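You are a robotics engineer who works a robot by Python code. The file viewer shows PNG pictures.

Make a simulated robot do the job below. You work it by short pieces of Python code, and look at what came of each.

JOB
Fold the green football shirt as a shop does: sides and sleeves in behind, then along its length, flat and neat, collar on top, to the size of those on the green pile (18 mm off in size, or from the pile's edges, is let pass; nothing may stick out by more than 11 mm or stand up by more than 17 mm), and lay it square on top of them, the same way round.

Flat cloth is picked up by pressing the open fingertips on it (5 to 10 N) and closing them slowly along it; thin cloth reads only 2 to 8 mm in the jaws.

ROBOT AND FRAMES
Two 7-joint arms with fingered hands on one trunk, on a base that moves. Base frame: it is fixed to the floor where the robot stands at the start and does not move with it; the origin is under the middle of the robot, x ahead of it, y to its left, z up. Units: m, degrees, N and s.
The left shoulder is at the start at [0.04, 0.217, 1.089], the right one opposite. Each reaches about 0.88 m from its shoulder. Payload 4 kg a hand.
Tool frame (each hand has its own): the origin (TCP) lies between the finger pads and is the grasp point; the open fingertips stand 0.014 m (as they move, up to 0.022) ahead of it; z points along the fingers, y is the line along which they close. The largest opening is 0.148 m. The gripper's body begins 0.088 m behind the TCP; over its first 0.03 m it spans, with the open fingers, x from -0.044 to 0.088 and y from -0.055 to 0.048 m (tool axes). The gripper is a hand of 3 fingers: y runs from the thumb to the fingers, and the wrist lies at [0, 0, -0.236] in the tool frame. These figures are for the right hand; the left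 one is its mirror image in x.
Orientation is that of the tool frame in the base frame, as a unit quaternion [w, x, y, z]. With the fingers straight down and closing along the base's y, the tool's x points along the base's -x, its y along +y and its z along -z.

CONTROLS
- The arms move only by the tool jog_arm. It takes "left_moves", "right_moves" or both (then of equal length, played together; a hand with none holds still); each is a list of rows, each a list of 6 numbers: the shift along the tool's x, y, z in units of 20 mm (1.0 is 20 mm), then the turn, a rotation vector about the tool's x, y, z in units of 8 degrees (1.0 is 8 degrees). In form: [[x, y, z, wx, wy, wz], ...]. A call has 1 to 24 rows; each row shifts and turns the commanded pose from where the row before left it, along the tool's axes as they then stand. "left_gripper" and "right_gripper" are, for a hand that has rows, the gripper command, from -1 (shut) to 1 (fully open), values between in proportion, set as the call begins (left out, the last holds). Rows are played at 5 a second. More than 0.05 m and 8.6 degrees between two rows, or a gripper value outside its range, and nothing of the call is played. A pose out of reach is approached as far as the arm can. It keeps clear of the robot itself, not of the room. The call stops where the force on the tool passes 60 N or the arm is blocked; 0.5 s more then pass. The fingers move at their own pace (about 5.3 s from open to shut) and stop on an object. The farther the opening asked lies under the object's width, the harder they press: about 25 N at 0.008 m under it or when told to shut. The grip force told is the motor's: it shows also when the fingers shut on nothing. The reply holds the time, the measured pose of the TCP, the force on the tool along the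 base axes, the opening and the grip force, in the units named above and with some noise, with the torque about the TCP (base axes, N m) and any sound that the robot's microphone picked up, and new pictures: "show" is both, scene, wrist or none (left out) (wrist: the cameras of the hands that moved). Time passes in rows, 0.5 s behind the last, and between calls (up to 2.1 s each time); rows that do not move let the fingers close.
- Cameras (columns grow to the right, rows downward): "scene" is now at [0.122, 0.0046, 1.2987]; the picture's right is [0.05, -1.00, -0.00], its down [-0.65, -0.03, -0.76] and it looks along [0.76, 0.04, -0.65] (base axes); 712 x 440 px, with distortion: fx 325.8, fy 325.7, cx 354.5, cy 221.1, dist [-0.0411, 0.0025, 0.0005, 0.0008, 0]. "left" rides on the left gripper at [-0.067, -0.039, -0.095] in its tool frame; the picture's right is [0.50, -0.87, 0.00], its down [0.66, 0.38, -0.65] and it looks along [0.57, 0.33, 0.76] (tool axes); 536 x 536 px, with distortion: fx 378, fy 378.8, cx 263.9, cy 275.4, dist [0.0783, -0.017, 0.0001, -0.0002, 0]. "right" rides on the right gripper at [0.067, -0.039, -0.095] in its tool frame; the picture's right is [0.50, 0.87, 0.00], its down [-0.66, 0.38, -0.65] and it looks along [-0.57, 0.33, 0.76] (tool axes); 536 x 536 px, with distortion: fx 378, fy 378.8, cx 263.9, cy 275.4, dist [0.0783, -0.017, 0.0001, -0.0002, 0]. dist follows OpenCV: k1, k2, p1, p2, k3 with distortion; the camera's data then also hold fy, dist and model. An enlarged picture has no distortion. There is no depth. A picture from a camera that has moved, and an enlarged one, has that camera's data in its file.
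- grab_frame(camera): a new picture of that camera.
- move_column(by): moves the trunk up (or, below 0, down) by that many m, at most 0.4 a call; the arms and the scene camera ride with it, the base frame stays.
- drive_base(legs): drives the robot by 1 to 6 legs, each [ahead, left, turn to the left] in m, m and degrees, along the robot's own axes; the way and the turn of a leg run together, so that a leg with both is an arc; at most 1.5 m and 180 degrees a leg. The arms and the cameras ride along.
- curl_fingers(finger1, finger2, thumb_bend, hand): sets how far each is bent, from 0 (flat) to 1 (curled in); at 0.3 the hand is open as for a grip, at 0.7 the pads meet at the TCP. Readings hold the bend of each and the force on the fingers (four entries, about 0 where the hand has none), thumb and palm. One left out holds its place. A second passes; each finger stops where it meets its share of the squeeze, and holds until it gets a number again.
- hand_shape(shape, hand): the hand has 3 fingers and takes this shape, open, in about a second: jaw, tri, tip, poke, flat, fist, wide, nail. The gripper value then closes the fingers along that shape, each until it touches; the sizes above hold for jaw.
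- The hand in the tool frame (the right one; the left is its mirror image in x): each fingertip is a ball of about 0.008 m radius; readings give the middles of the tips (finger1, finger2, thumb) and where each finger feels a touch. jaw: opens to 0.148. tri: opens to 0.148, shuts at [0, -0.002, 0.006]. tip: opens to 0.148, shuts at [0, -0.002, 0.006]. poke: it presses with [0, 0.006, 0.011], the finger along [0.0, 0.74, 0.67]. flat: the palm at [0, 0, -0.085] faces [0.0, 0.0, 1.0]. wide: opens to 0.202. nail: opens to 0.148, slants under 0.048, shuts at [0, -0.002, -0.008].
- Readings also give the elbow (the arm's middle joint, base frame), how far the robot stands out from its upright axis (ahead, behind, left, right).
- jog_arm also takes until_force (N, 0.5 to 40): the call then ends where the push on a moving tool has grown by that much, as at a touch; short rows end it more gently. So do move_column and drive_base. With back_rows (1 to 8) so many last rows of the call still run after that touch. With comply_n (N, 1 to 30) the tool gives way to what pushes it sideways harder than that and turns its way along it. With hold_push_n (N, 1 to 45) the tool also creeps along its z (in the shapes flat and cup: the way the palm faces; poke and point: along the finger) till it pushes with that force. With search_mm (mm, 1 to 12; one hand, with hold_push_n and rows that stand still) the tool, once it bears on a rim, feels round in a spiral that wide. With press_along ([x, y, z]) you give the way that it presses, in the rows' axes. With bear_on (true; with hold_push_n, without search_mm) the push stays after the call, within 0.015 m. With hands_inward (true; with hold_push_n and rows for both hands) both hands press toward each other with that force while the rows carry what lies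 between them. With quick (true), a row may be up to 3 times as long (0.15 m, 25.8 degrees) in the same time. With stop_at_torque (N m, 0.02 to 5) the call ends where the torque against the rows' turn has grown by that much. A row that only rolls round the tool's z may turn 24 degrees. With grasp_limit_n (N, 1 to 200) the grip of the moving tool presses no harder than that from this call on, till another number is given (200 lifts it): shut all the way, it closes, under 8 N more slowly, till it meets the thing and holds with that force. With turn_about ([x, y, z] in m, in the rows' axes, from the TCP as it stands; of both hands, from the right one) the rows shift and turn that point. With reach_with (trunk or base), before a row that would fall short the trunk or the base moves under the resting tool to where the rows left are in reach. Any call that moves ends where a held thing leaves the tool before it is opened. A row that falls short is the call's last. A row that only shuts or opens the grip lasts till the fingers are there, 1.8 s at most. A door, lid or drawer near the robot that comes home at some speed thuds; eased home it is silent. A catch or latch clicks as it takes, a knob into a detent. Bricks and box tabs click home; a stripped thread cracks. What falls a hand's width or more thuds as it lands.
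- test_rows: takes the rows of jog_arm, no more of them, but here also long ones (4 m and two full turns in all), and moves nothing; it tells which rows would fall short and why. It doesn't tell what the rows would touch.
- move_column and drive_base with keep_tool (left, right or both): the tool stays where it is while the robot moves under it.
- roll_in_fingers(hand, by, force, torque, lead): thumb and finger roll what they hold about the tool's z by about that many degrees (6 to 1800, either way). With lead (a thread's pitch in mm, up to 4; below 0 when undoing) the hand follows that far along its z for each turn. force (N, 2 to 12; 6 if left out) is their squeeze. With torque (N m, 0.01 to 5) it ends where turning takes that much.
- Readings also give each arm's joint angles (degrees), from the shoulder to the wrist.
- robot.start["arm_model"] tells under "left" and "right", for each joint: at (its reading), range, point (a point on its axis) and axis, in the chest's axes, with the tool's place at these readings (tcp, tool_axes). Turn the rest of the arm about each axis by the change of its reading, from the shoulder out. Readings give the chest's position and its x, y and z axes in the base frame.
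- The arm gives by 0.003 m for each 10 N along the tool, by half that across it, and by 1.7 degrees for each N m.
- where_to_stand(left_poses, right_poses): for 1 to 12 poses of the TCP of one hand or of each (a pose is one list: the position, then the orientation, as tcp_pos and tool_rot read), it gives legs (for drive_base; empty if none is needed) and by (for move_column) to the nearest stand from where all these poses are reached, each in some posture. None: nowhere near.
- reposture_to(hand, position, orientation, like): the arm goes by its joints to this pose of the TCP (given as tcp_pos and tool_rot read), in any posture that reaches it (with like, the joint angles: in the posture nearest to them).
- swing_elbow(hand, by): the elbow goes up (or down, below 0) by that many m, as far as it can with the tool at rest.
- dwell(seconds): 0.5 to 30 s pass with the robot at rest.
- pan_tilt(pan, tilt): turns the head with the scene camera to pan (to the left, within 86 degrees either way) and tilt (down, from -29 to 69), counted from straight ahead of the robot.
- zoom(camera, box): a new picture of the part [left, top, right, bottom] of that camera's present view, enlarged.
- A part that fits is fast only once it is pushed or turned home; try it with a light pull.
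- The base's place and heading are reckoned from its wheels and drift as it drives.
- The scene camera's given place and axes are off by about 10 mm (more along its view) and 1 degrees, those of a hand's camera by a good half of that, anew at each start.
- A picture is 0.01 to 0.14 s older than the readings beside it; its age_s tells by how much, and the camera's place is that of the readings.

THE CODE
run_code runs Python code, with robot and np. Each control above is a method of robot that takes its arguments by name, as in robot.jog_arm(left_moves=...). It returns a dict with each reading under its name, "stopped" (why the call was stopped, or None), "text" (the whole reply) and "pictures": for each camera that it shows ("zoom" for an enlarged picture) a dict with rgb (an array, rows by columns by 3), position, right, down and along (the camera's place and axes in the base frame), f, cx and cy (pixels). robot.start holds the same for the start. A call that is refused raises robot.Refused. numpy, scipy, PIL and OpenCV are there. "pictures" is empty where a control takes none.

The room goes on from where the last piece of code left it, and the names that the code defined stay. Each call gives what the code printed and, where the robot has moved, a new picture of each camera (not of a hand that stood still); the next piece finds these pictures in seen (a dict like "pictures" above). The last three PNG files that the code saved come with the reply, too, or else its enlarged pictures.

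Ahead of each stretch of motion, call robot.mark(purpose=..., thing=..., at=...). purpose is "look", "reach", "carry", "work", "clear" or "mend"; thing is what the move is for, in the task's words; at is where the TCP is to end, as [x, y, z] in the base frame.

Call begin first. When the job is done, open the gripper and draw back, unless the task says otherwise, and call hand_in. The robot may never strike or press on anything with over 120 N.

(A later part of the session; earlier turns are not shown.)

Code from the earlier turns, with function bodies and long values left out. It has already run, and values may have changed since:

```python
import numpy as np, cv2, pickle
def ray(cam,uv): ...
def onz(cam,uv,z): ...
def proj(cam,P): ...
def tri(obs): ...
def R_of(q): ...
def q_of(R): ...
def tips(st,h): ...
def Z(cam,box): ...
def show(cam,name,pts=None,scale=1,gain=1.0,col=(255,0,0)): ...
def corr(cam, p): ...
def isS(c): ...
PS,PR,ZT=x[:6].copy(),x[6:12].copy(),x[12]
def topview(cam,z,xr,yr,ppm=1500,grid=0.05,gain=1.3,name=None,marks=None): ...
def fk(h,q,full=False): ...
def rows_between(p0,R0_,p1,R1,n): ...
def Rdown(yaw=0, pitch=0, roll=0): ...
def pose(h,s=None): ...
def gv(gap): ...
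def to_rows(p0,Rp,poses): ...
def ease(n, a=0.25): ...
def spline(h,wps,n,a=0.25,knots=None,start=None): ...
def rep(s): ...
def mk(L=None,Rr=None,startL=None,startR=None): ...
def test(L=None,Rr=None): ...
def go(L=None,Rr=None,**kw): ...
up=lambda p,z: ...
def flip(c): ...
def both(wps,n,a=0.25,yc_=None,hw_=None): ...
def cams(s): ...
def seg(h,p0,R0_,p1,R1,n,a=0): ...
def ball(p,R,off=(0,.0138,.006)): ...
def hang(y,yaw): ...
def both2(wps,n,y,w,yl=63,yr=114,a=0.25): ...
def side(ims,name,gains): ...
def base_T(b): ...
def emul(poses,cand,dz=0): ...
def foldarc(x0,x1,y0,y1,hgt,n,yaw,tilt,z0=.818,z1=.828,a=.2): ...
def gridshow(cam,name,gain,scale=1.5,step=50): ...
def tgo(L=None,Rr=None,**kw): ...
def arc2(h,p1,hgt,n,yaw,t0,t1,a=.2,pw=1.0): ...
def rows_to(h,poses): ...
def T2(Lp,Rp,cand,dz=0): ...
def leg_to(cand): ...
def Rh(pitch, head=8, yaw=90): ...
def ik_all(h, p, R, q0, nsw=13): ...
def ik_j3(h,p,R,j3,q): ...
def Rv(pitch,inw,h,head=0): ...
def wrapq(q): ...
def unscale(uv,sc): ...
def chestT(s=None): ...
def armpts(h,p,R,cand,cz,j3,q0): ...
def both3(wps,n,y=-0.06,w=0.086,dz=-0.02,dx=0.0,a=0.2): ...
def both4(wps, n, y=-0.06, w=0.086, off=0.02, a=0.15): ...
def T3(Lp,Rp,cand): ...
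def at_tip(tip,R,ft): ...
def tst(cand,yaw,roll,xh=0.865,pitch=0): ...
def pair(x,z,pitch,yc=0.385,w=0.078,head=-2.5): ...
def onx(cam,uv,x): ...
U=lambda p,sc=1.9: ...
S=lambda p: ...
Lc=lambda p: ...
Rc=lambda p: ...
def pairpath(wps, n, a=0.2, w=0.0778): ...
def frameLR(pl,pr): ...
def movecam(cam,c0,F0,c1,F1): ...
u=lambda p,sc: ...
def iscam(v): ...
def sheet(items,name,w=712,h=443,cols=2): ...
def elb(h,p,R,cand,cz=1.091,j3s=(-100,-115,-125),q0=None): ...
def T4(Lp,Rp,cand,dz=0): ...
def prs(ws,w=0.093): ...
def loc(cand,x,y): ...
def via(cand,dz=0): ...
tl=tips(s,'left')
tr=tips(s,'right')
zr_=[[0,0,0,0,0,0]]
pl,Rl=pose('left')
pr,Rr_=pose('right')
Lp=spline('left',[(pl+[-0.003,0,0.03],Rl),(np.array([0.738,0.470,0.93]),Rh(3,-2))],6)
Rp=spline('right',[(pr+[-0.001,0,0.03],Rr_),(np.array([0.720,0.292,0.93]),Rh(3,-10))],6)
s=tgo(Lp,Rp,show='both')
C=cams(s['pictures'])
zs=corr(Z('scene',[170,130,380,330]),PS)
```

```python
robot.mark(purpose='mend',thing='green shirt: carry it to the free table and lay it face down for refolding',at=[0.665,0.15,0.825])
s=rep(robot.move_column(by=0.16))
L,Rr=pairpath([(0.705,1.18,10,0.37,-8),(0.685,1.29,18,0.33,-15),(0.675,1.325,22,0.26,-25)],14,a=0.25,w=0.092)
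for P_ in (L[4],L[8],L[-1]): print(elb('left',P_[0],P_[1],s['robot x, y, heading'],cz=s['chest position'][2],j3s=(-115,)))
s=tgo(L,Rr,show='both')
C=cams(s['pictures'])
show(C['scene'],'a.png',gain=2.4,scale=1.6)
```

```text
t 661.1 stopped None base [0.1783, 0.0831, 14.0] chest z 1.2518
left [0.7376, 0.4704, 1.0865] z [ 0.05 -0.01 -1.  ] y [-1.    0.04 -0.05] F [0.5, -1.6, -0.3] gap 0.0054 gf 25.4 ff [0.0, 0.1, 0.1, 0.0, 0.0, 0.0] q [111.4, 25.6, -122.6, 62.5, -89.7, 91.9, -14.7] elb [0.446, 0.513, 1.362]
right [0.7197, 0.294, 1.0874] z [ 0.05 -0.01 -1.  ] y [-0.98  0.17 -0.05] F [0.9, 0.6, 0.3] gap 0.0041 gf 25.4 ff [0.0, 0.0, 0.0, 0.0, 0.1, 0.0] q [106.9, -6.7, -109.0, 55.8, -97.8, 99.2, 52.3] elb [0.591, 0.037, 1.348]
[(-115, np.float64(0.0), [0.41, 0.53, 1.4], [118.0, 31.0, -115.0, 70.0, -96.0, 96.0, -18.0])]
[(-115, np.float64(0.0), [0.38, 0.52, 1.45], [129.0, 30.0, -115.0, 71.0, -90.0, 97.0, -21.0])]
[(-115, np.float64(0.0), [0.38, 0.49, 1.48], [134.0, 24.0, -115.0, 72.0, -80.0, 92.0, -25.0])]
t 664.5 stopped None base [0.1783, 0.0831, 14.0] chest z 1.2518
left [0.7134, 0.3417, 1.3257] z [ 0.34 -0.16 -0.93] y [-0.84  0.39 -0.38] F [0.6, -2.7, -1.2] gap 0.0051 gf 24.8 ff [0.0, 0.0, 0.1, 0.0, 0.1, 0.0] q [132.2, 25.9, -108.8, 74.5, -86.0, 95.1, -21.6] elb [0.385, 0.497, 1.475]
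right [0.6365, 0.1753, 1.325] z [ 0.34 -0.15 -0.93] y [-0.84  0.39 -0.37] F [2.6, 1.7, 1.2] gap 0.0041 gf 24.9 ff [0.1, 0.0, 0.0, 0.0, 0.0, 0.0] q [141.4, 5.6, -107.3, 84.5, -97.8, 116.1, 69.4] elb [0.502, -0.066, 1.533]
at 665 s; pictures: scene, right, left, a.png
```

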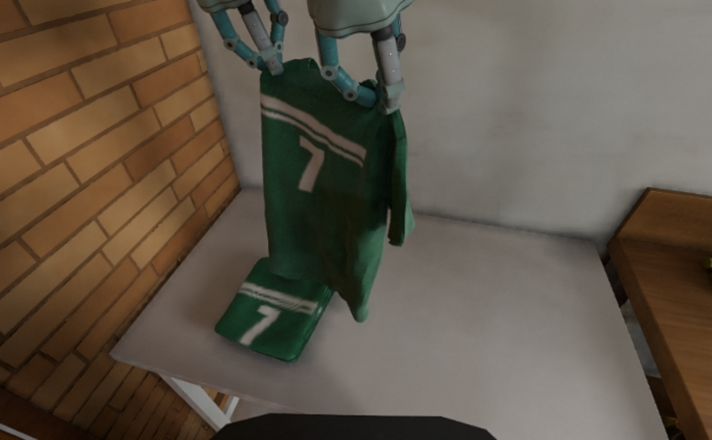

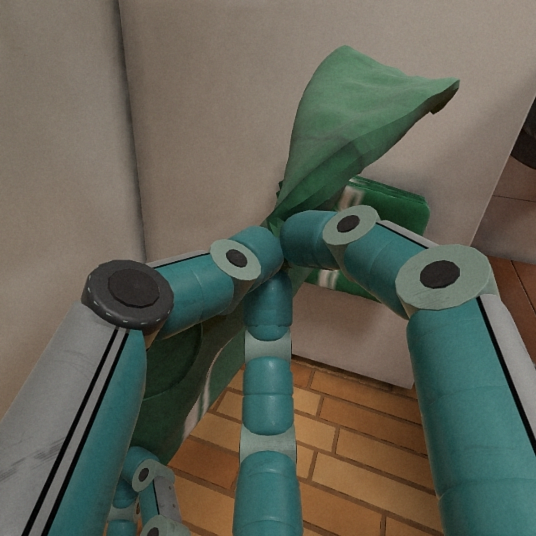

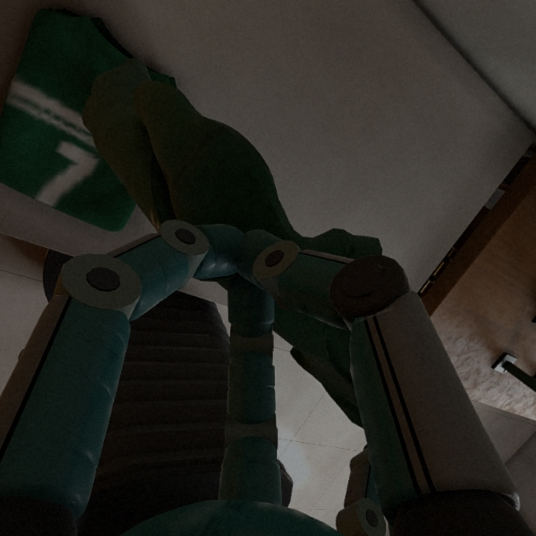

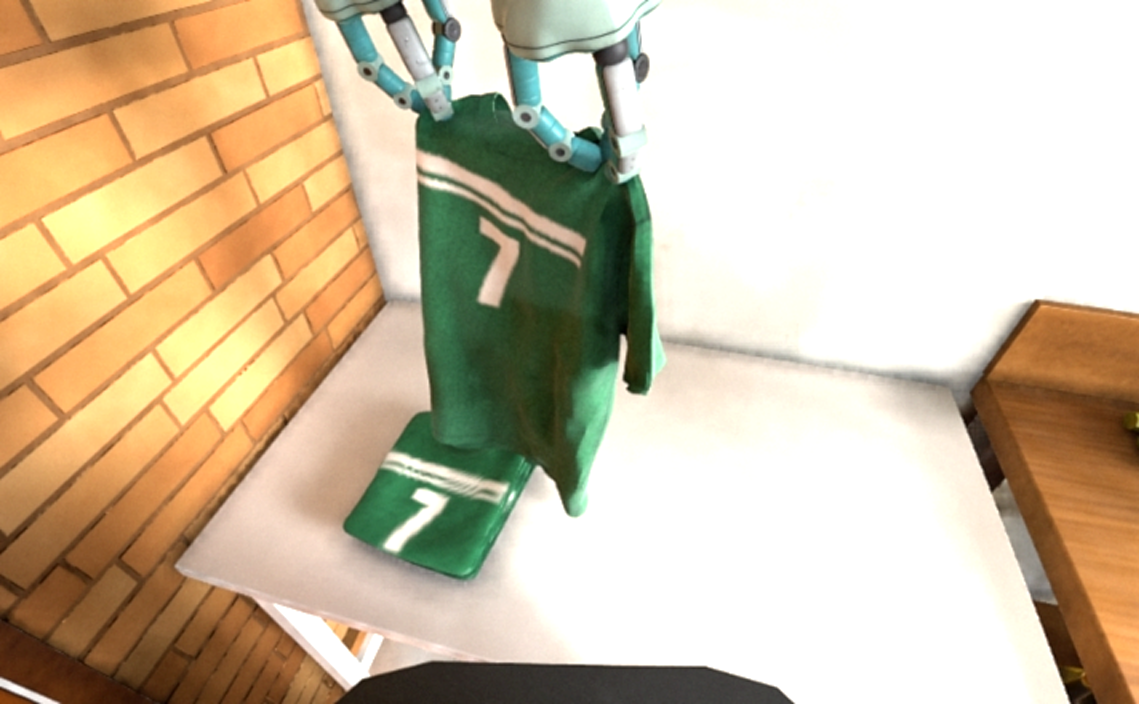

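```python
cand=(0.17,-0.09,-22)
Lp,Rp=prs([(0.69,-0.22,1.325,22,-61),(0.67,-0.30,1.30,18,-85),(0.67,-0.27,1.24,15,-90),(0.68,-0.18,1.15,12,-90),(0.68,-0.08,1.05,12,-90)],w=0.092)
print(T4(Lp,Rp,cand,0))
leg=leg_to(cand);print(leg)
s=rep(robot.drive_base(legs=[leg]))
C=cams(s['pictures'])
show(C['scene'],'a.png',gain=2.4,scale=1.6)
```

```text
every row is in reach | 
[0.0038582166552256214, -0.17614044551162336, -36.0]
t 669.9 stopped None base [0.1743, -0.0897, -21.3] chest z 1.2518
left [0.7578, -0.1859, 1.3257] z [ 0.19 -0.33 -0.93] y [-0.47  0.8  -0.38] F [-0.9, -2.7, -1.2] gap 0.0051 gf 25.5 ff [0.1, 0.0, 0.0, 0.0, 0.0, 0.0] q [132.3, 26.0, -108.8, 74.6, -86.0, 95.0, -21.5] elb [0.579, 0.129, 1.475]
right [0.5992, -0.2774, 1.3253] z [ 0.19 -0.32 -0.93] y [-0.47  0.8  -0.37] F [2.4, -0.1, 1.6] gap 0.0041 gf 24.9 ff [0.1, 0.0, 0.0, 0.0, 0.0, 0.0] q [141.5, 5.5, -107.2, 84.5, -97.8, 116.2, 69.4] elb [0.35, -0.398, 1.534]
at 670 s; pictures: scene, right, left, a.png
```

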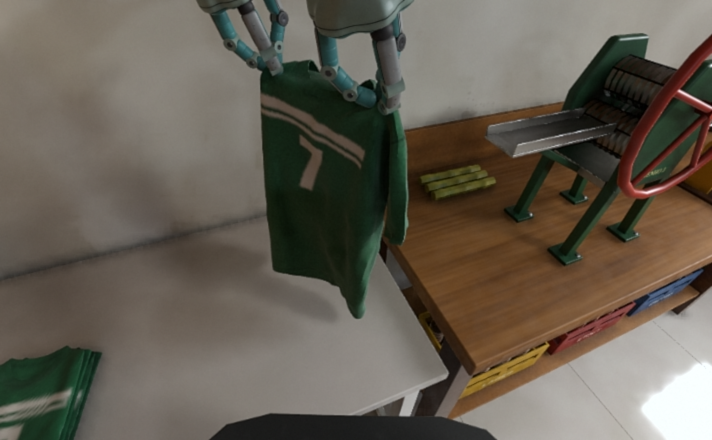

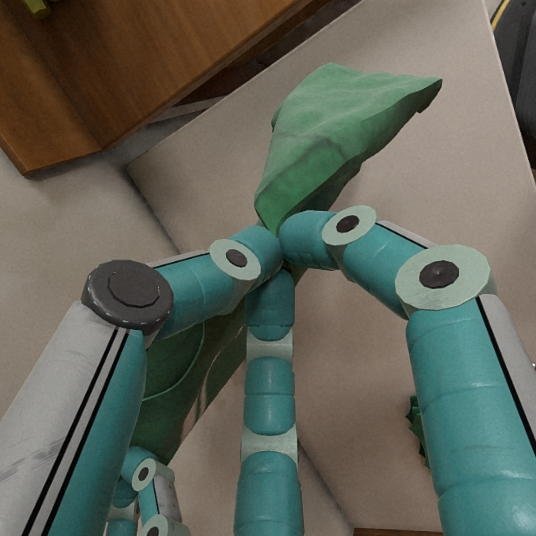

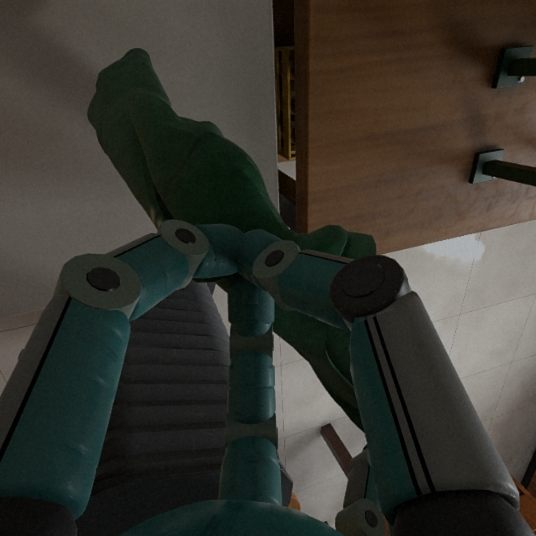

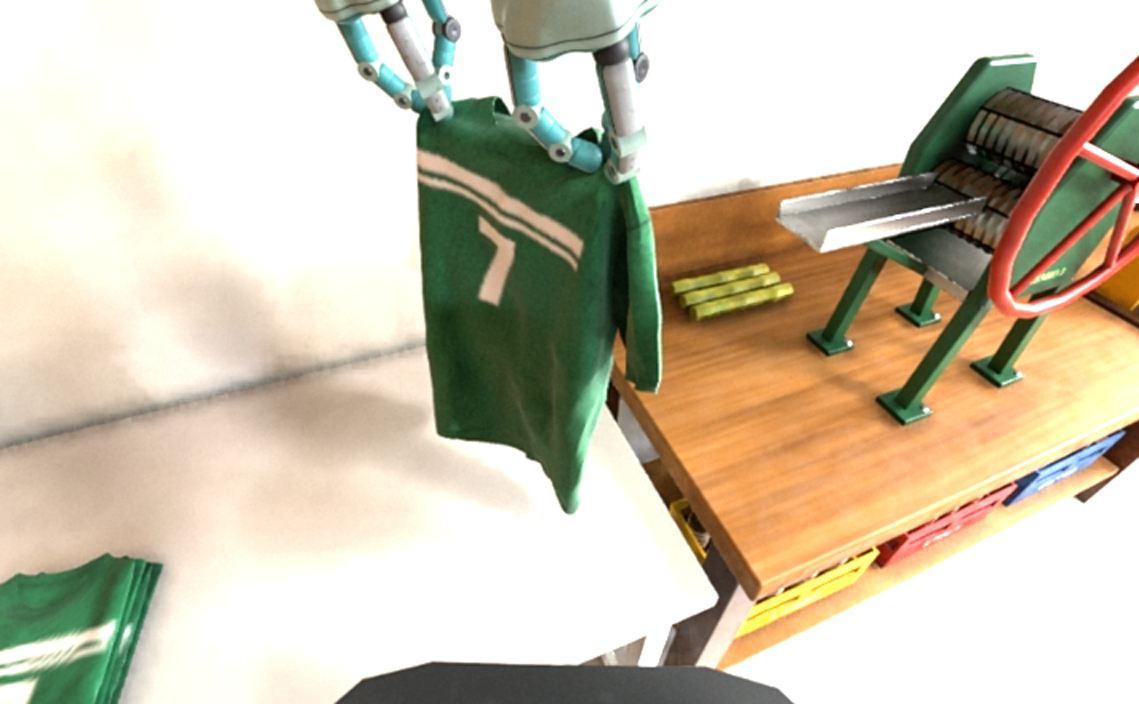

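```python
print(onz(C['scene'],(357,316),0.87),onz(C['scene'],(275,270),0.88))
L,Rr=pairpath([(0.645,1.30,18,-0.295,-74),(0.64,1.268,16,-0.30,-78),(0.655,1.225,14,-0.265,-83),(0.675,1.15,12,-0.185,-88),(0.68,1.04,12,-0.06,-90)],22,a=0.15,w=0.092)
test(L,Rr)
s=tgo(L,Rr,show='both')
C=cams(s['pictures'])
show(C['scene'],'a.png',gain=2.4,scale=1.6)
```

```text
[[ 0.611  -0.2567  0.87  ]] [[ 0.7793 -0.12    0.88  ]]
every row is in reach
left fingertips at the last pose, as now bent (base frame): [[0.779, -0.056, 1.034], [0.762, -0.054, 1.037], [0.773, -0.063, 1.036]]
right fingertips at the last pose, as now bent (base frame): [[0.577, -0.053, 1.034], [0.598, -0.053, 1.036], [0.588, -0.063, 1.036]]
t 677.8 stopped None base [0.1743, -0.0897, -21.3] chest z 1.2522
left [0.7727, -0.0603, 1.0404] z [-0.   -0.2  -0.98] y [ 0.    0.98 -0.2 ] F [-0.9, -2.4, 0.1] gap 0.0051 gf 25.4 ff [0.0, 0.0, 0.0, 0.0, 0.1, 0.0] q [109.1, 44.4, -116.6, 92.7, -93.4, 78.1, -49.2] elb [0.625, 0.221, 1.332]
right [0.5883, -0.0599, 1.0406] z [-0.   -0.21 -0.98] y [-0.    0.98 -0.21] F [1.4, -0.8, 0.9] gap 0.0041 gf 25.4 ff [0.1, 0.0, 0.0, 0.0, 0.0, 0.0] q [108.6, -22.8, -105.6, 78.8, -102.1, 100.5, 134.3] elb [0.484, -0.262, 1.349]
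at 678 s; pictures: scene, right, left, a.png
```

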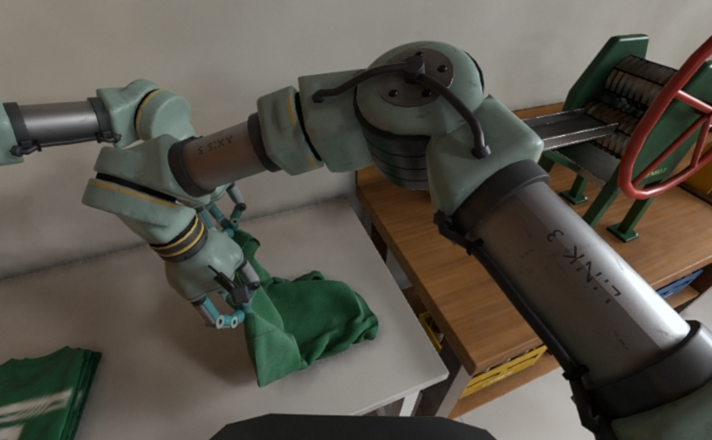

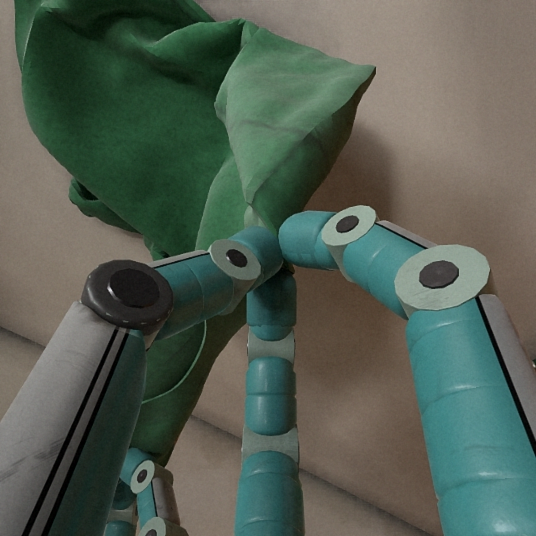

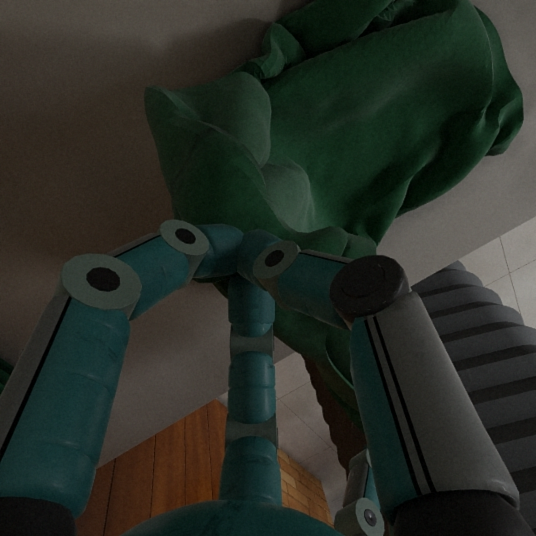

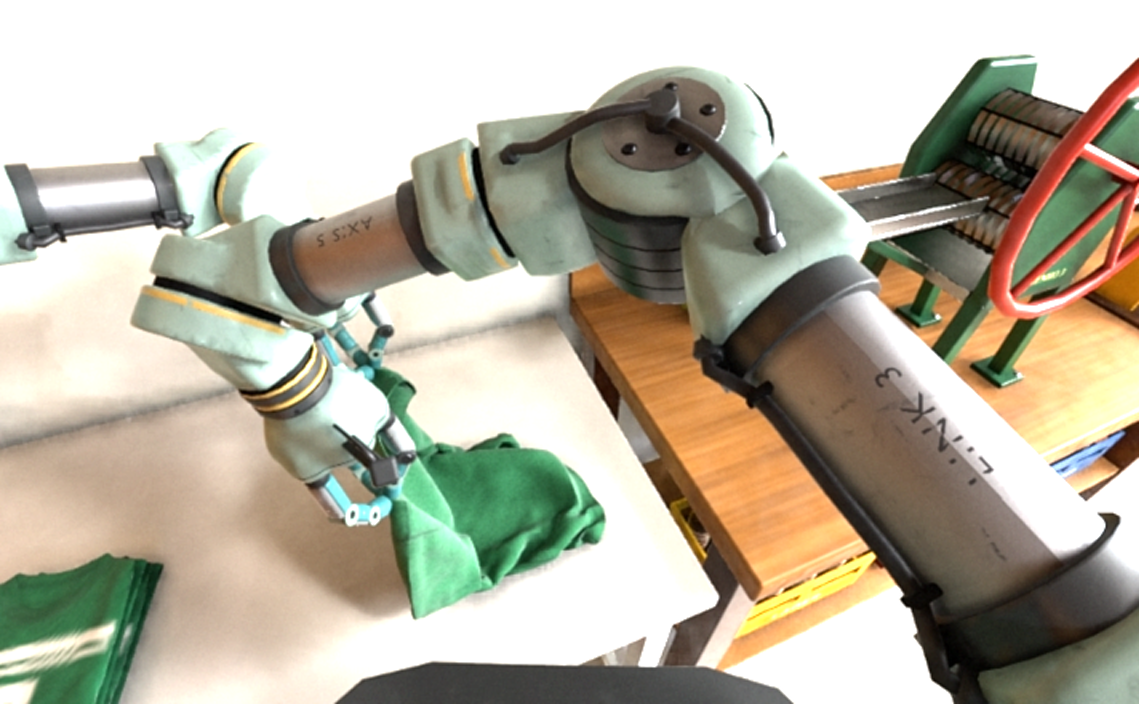

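```python
zs=corr(Z('scene',[215,235,400,400]),PS)
show(zs,'a.png',gain=2.8,scale=1.6)
topview(C['left'],0.815,(0.45,0.92),(-0.40,0.05),ppm=2000,gain=5,name='b.png')
topview(C['right'],0.815,(0.45,0.92),(-0.40,0.05),ppm=2000,gain=2.4,name='c.png')
```

```text
at 678 s; pictures: a.png, b.png, c.png
```

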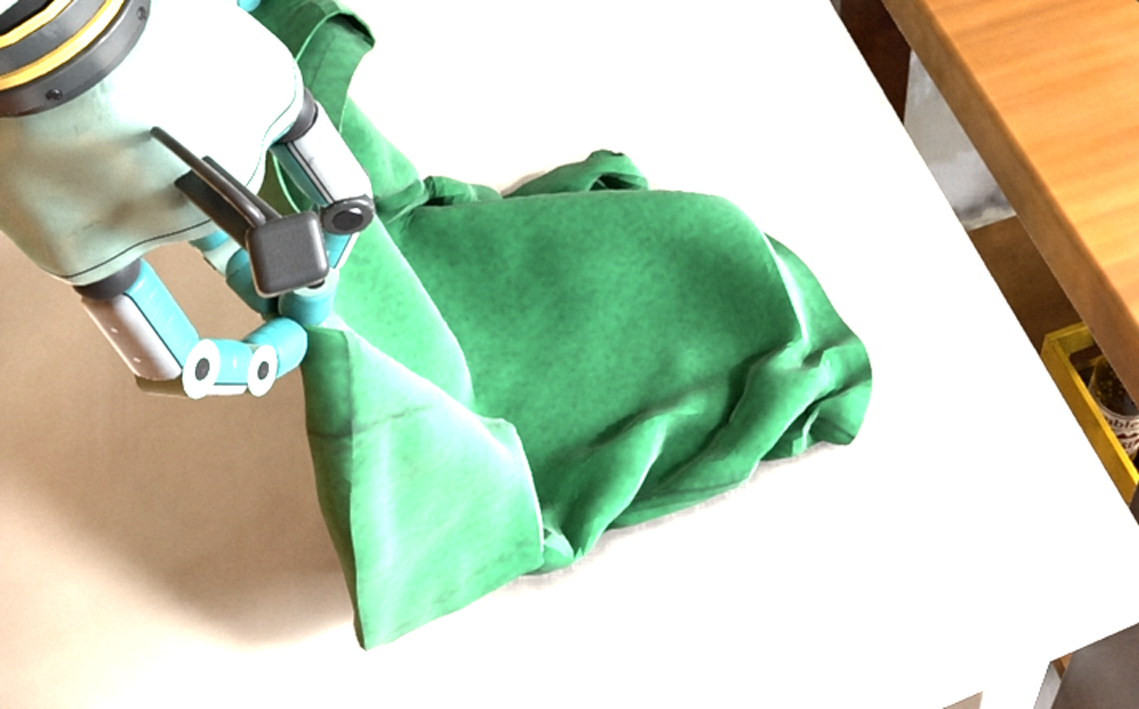

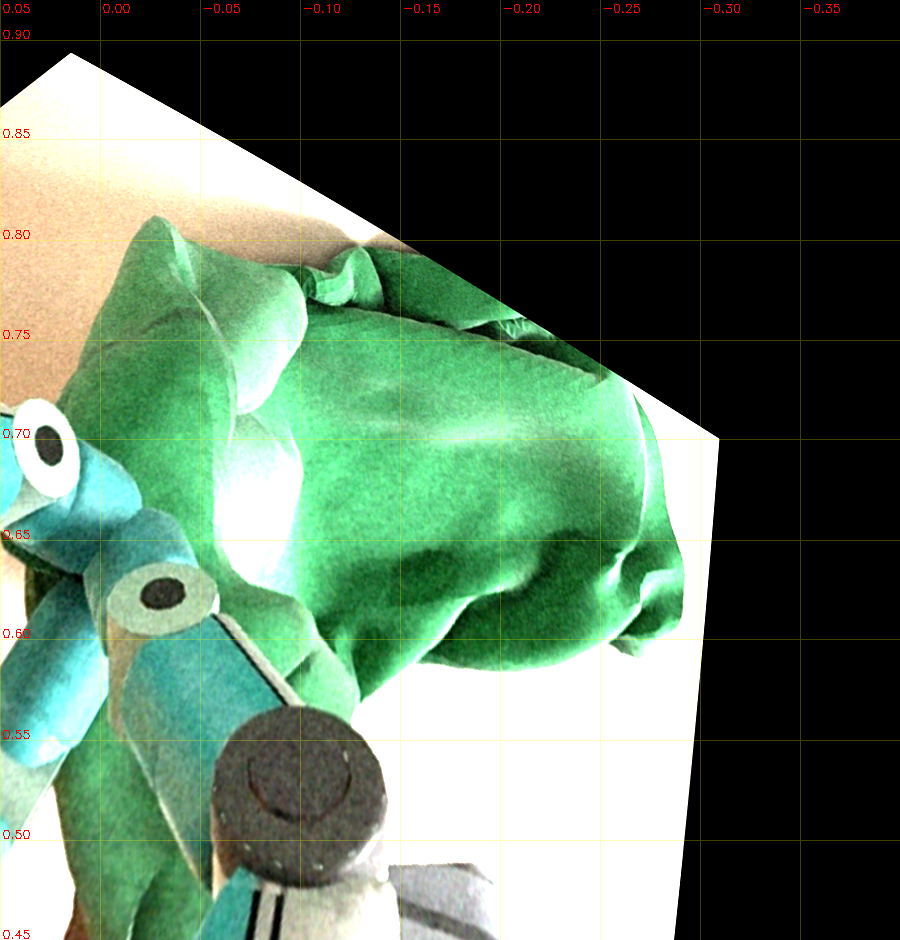

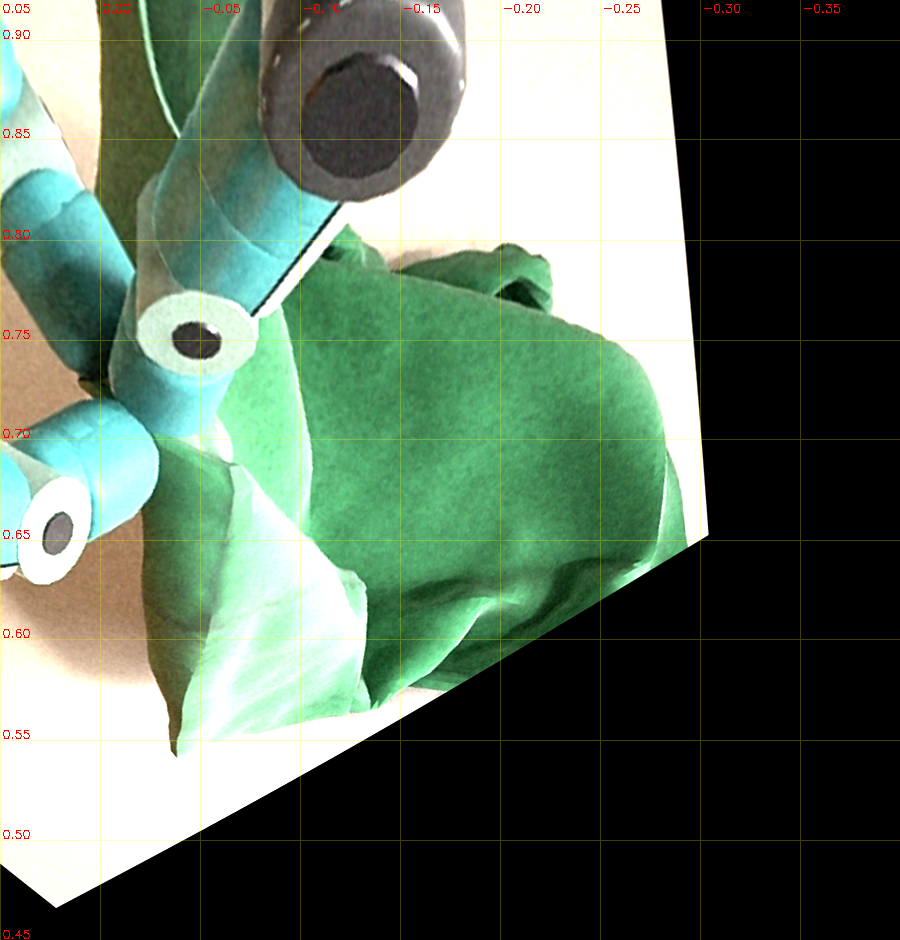

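```python
for cand in [(0.17,0.04,-5),(0.17,0.0,0),(0.17,0.06,-10)]:
    Lp,Rp=prs([(0.68,-0.06,1.04,12,-90),(0.68,0.06,0.95,10,-90),(0.68,0.13,0.87,10,-90),(0.68,0.17,0.825,10,-90),(0.68,0.17,0.95,10,-90)],w=0.092)
    print(cand,T4(Lp,Rp,cand,0),T4(Lp,Rp,cand,-0.06))
```

```text
(0.17, 0.04, -5) every row is in reach |  every row is in reach | 
(0.17, 0.0, 0) every row is in reach |  every row is in reach | 
(0.17, 0.06, -10) every row is in reach |  every row is in reach |
at 678 s; pictures: scene
```

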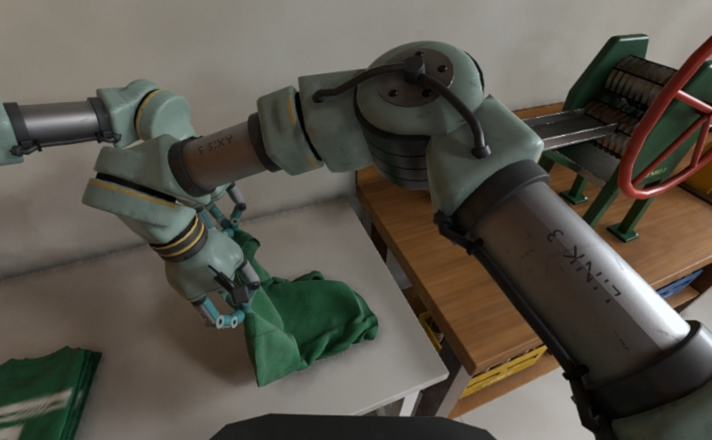

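```python
s=rep(robot.drive_base(legs=[leg_to((0.17,0.0,0))],keep_tool='both'))
L,Rr=pairpath([(0.68,0.955,10,0.05,-90),(0.68,0.875,10,0.125,-90),(0.68,0.826,10,0.17,-90)],13,a=0.2,w=0.093)
s=tgo(L,Rr,show='both')
C=cams(s['pictures'])
show(C['scene'],'a.png',gain=2.4,scale=1.6)
```

```text
t 681.9 stopped None base [0.1702, -0.0003, -0.1] chest z 1.2522
left [0.7722, -0.0644, 1.0406] z [-0.   -0.2  -0.98] y [ 0.01  0.98 -0.2 ] F [0.3, -1.3, 0.2] gap 0.0051 gf 24.9 ff [0.1, 0.0, 0.0, 0.1, 0.1, 0.1] q [100.1, -1.1, -109.0, 52.9, -87.3, 85.5, -66.1] elb [0.57, 0.1811, 1.308]
right [0.5872, -0.062, 1.04] z [-0.   -0.2  -0.98] y [ 0.01  0.98 -0.2 ] F [0.9, 0.9, 0.4] gap 0.0041 gf 25.3 ff [0.1, 0.0, 0.1, 0.0, 0.0, 0.0] q [109.7, 13.7, -110.6, 110.0, -106.3, 97.4, 151.2] elb [0.552, -0.276, 1.365]
t 685.3 stopped None base [0.1701, -0.0003, -0.1] chest z 1.2524
left [0.7723, 0.1718, 0.8251] z [ 0.   -0.18 -0.98] y [-0.    0.98 -0.18] F [0.1, -2.5, 1.3] gap 0.0051 gf 25.0 ff [0.1, 0.0, 0.0, 0.0, 0.0, 0.0] q [80.8, 23.2, -113.2, 59.3, -91.9, 66.4, -76.6] elb [0.549, 0.335, 1.186]
right [0.5881, 0.1714, 0.8255] z [ 0.   -0.18 -0.98] y [ 0.    0.98 -0.18] F [1.0, 0.0, 1.2] gap 0.0041 gf 25.2 ff [0.1, 0.0, 0.1, 0.0, 0.0, 0.1] q [72.6, -23.2, -107.4, 55.2, -129.9, 99.1, 142.0] elb [0.516, -0.046, 1.148]
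at 685 s; pictures: scene, right, left, a.png
```

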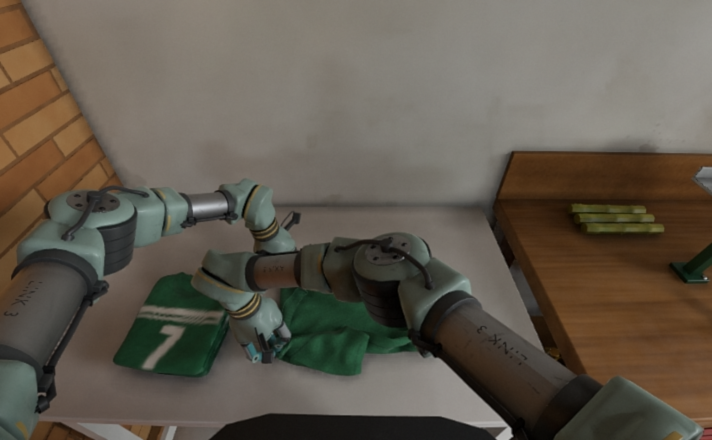

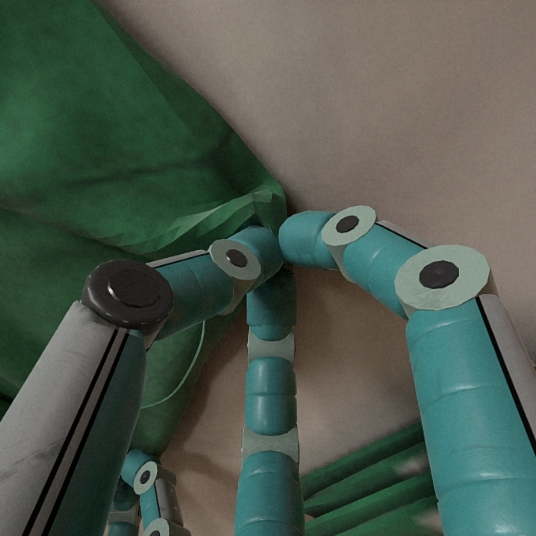

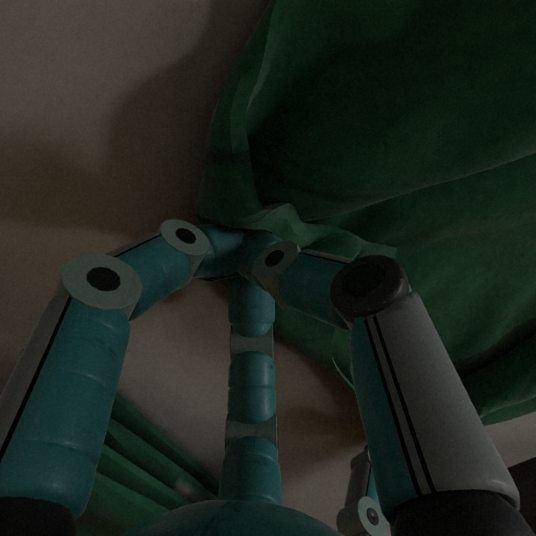

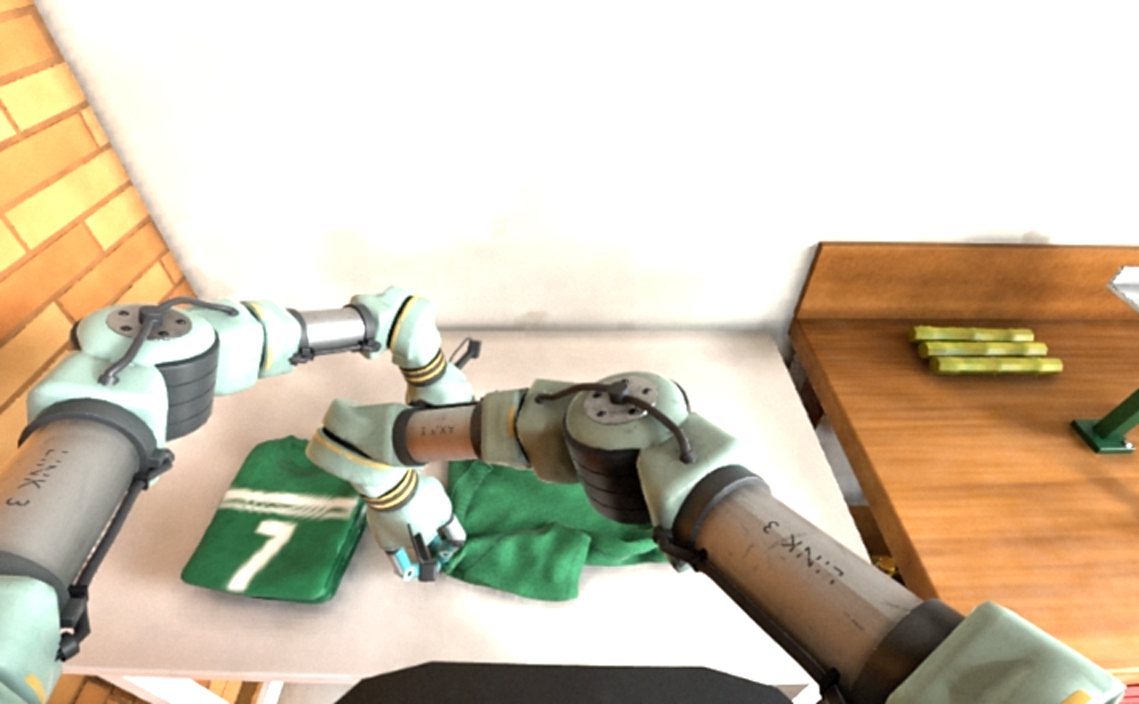

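```python
robot.mark(purpose='mend',thing='green shirt: reach for the hem corners to spread its bunched lower half',at=[0.60,-0.28,0.98])
pl,Rl=pose('left');pr,Rr_=pose('right')
Lp=[(pl,Rl)]*3+spline('left',[(pl+[0,0.006,0.03],Rl),(np.array([0.775,0.14,0.93]),Rh(10,-75)),(np.array([0.77,0.02,1.02]),Rh(15,-15))],20,a=0.2)
Rp=[(pr,Rr_)]*3+spline('right',[(pr+[0,0.006,0.03],Rr_),(np.array([0.59,0.08,0.94]),Rh(10,-75)),(np.array([0.60,-0.31,1.0]),Rh(15,-5))],20,a=0.2)
s=tgo(Lp,Rp,left_gripper=gv(0.035),right_gripper=gv(0.035),show='both')
C=cams(s['pictures'])
zs=corr(Z('scene',[220,230,530,420]),PS)
show(zs,'a.png',gain=2.8,scale=1.6)
topview(C['left'],0.812,(0.45,0.92),(-0.38,0.25),ppm=1800,gain=5,name='b.png')
topview(C['right'],0.812,(0.45,0.92),(-0.38,0.25),ppm=1800,gain=2.4,name='c.png')
```

```text
t 691.9 stopped None base [0.1701, -0.0003, -0.1] chest z 1.2517
left [0.7693, 0.0184, 1.0194] z [ 0.25 -0.06 -0.97] y [-0.93  0.25 -0.26] F [0.6, -1.8, -0.2] gap 0.0354 gf 0.0 ff [0.1, 0.1, 0.0, 0.1, 0.0, 0.1] q [102.9, 12.0, -111.9, 81.8, -108.7, 76.1, 33.4] elb [0.566, 0.265, 1.322]
right [0.6001, -0.3101, 1.0] z [ 0.26 -0.02 -0.97] y [-0.96  0.09 -0.26] F [2.0, 0.2, 1.3] gap 0.0348 gf 0.1 ff [0.0, 0.1, 0.0, 0.0, 0.0, 0.1] q [112.3, 62.8, -123.1, 129.6, -128.9, 81.2, 50.6] elb [0.389, -0.53, 1.309]
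at 692 s; pictures: scene, right, left, a.png, b.png, c.png
```

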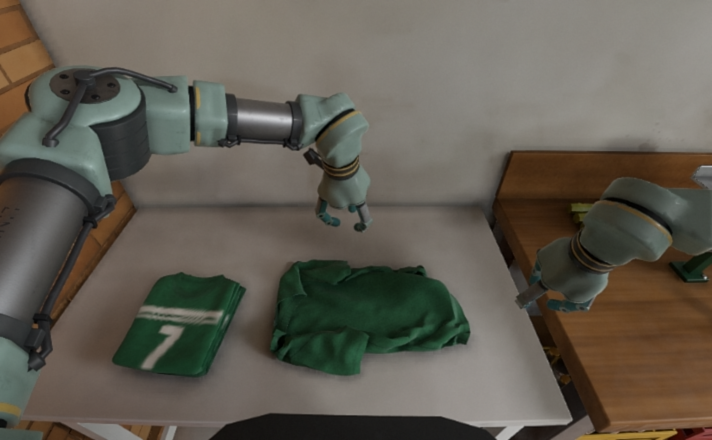

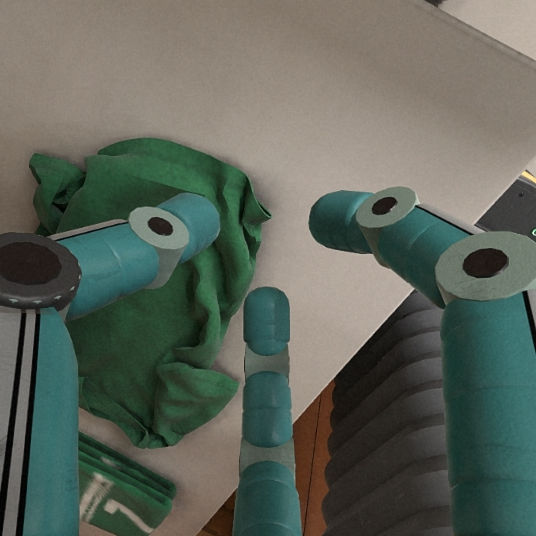

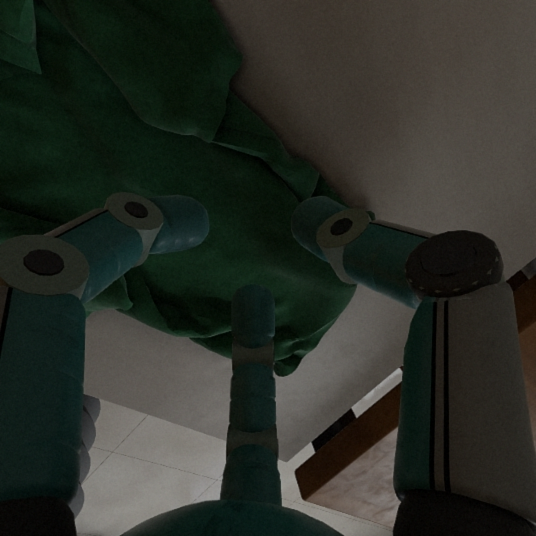

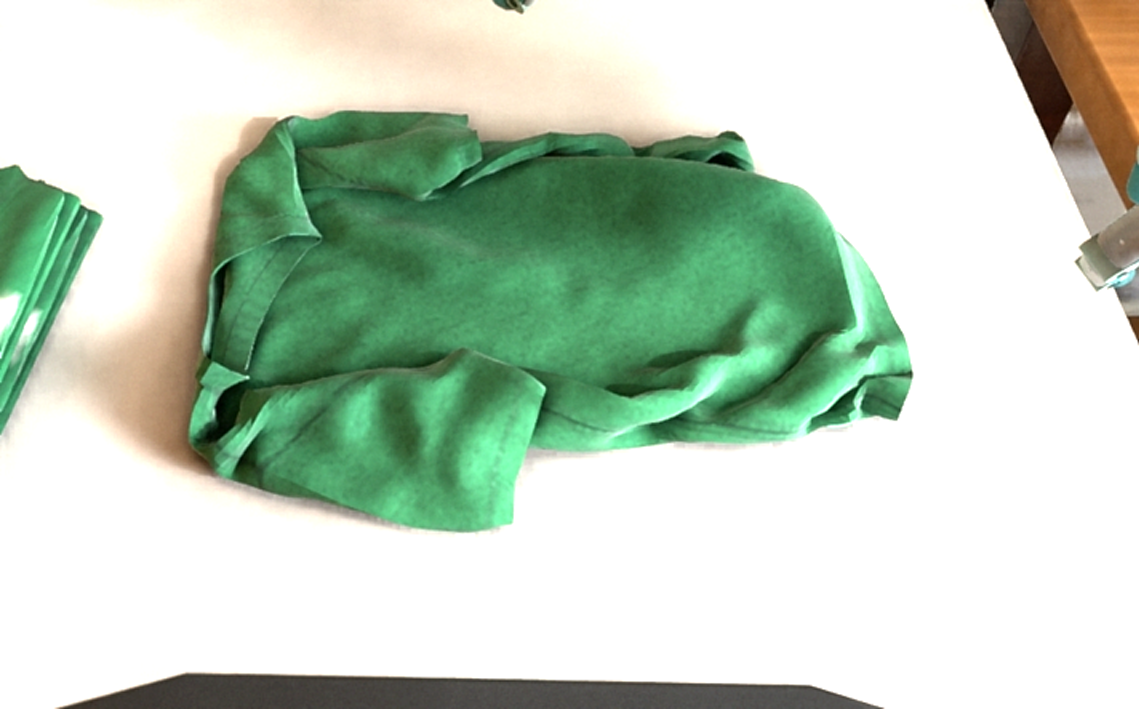

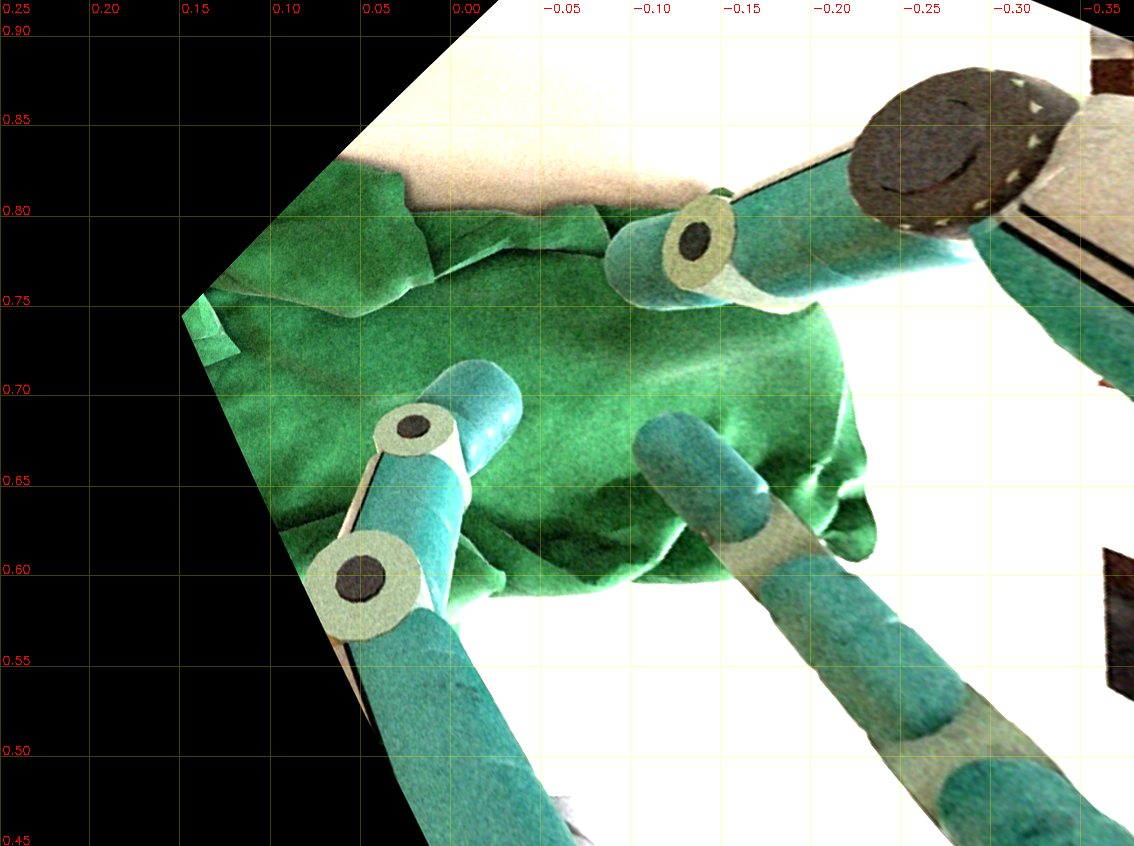

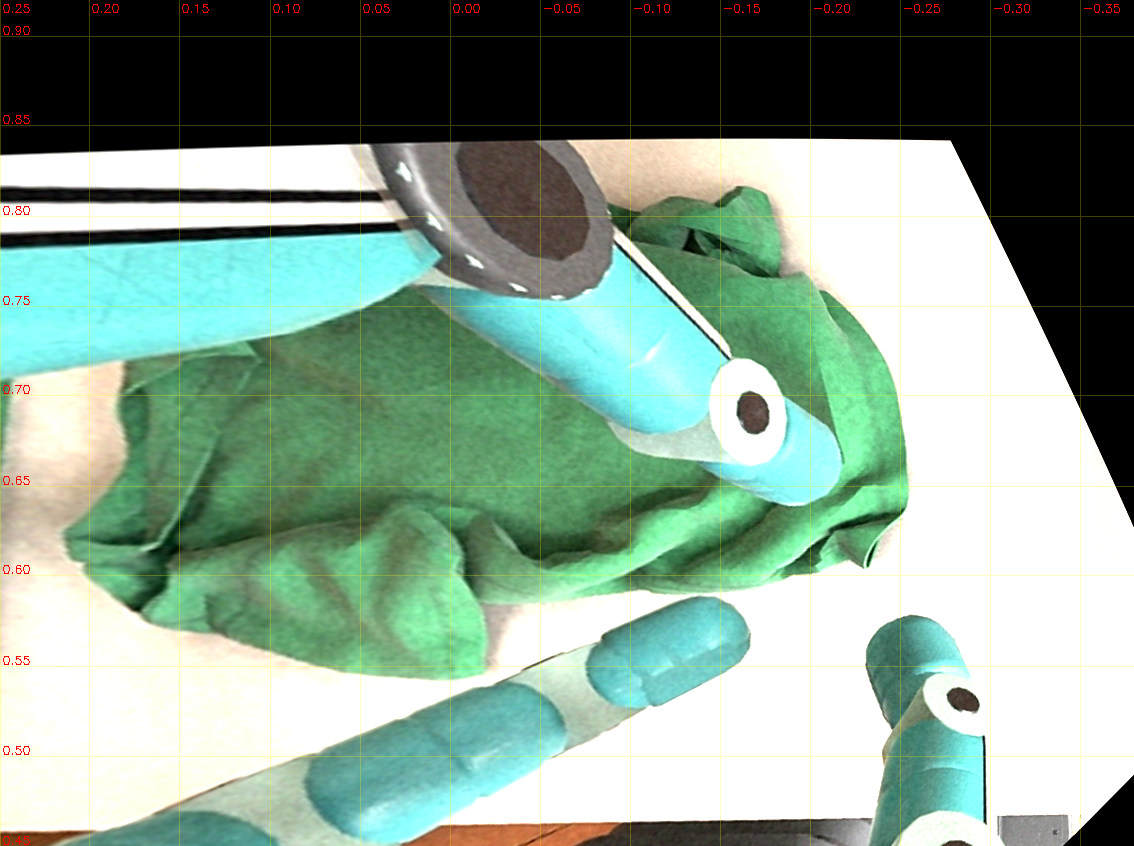

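```python
za=corr(Z('scene',[262,245,372,315]),PS);zb=corr(Z('scene',[370,245,480,315]),PS)
zc_=corr(Z('right',[10,120,130,240]),PR)
show(za,'a.png',gain=3.2,scale=1.5);show(zb,'b.png',gain=3.2,scale=1.5);show(zc_,'c.png',gain=2.6,scale=1.5)
```

```text
at 692 s; pictures: a.png, b.png, c.png
```

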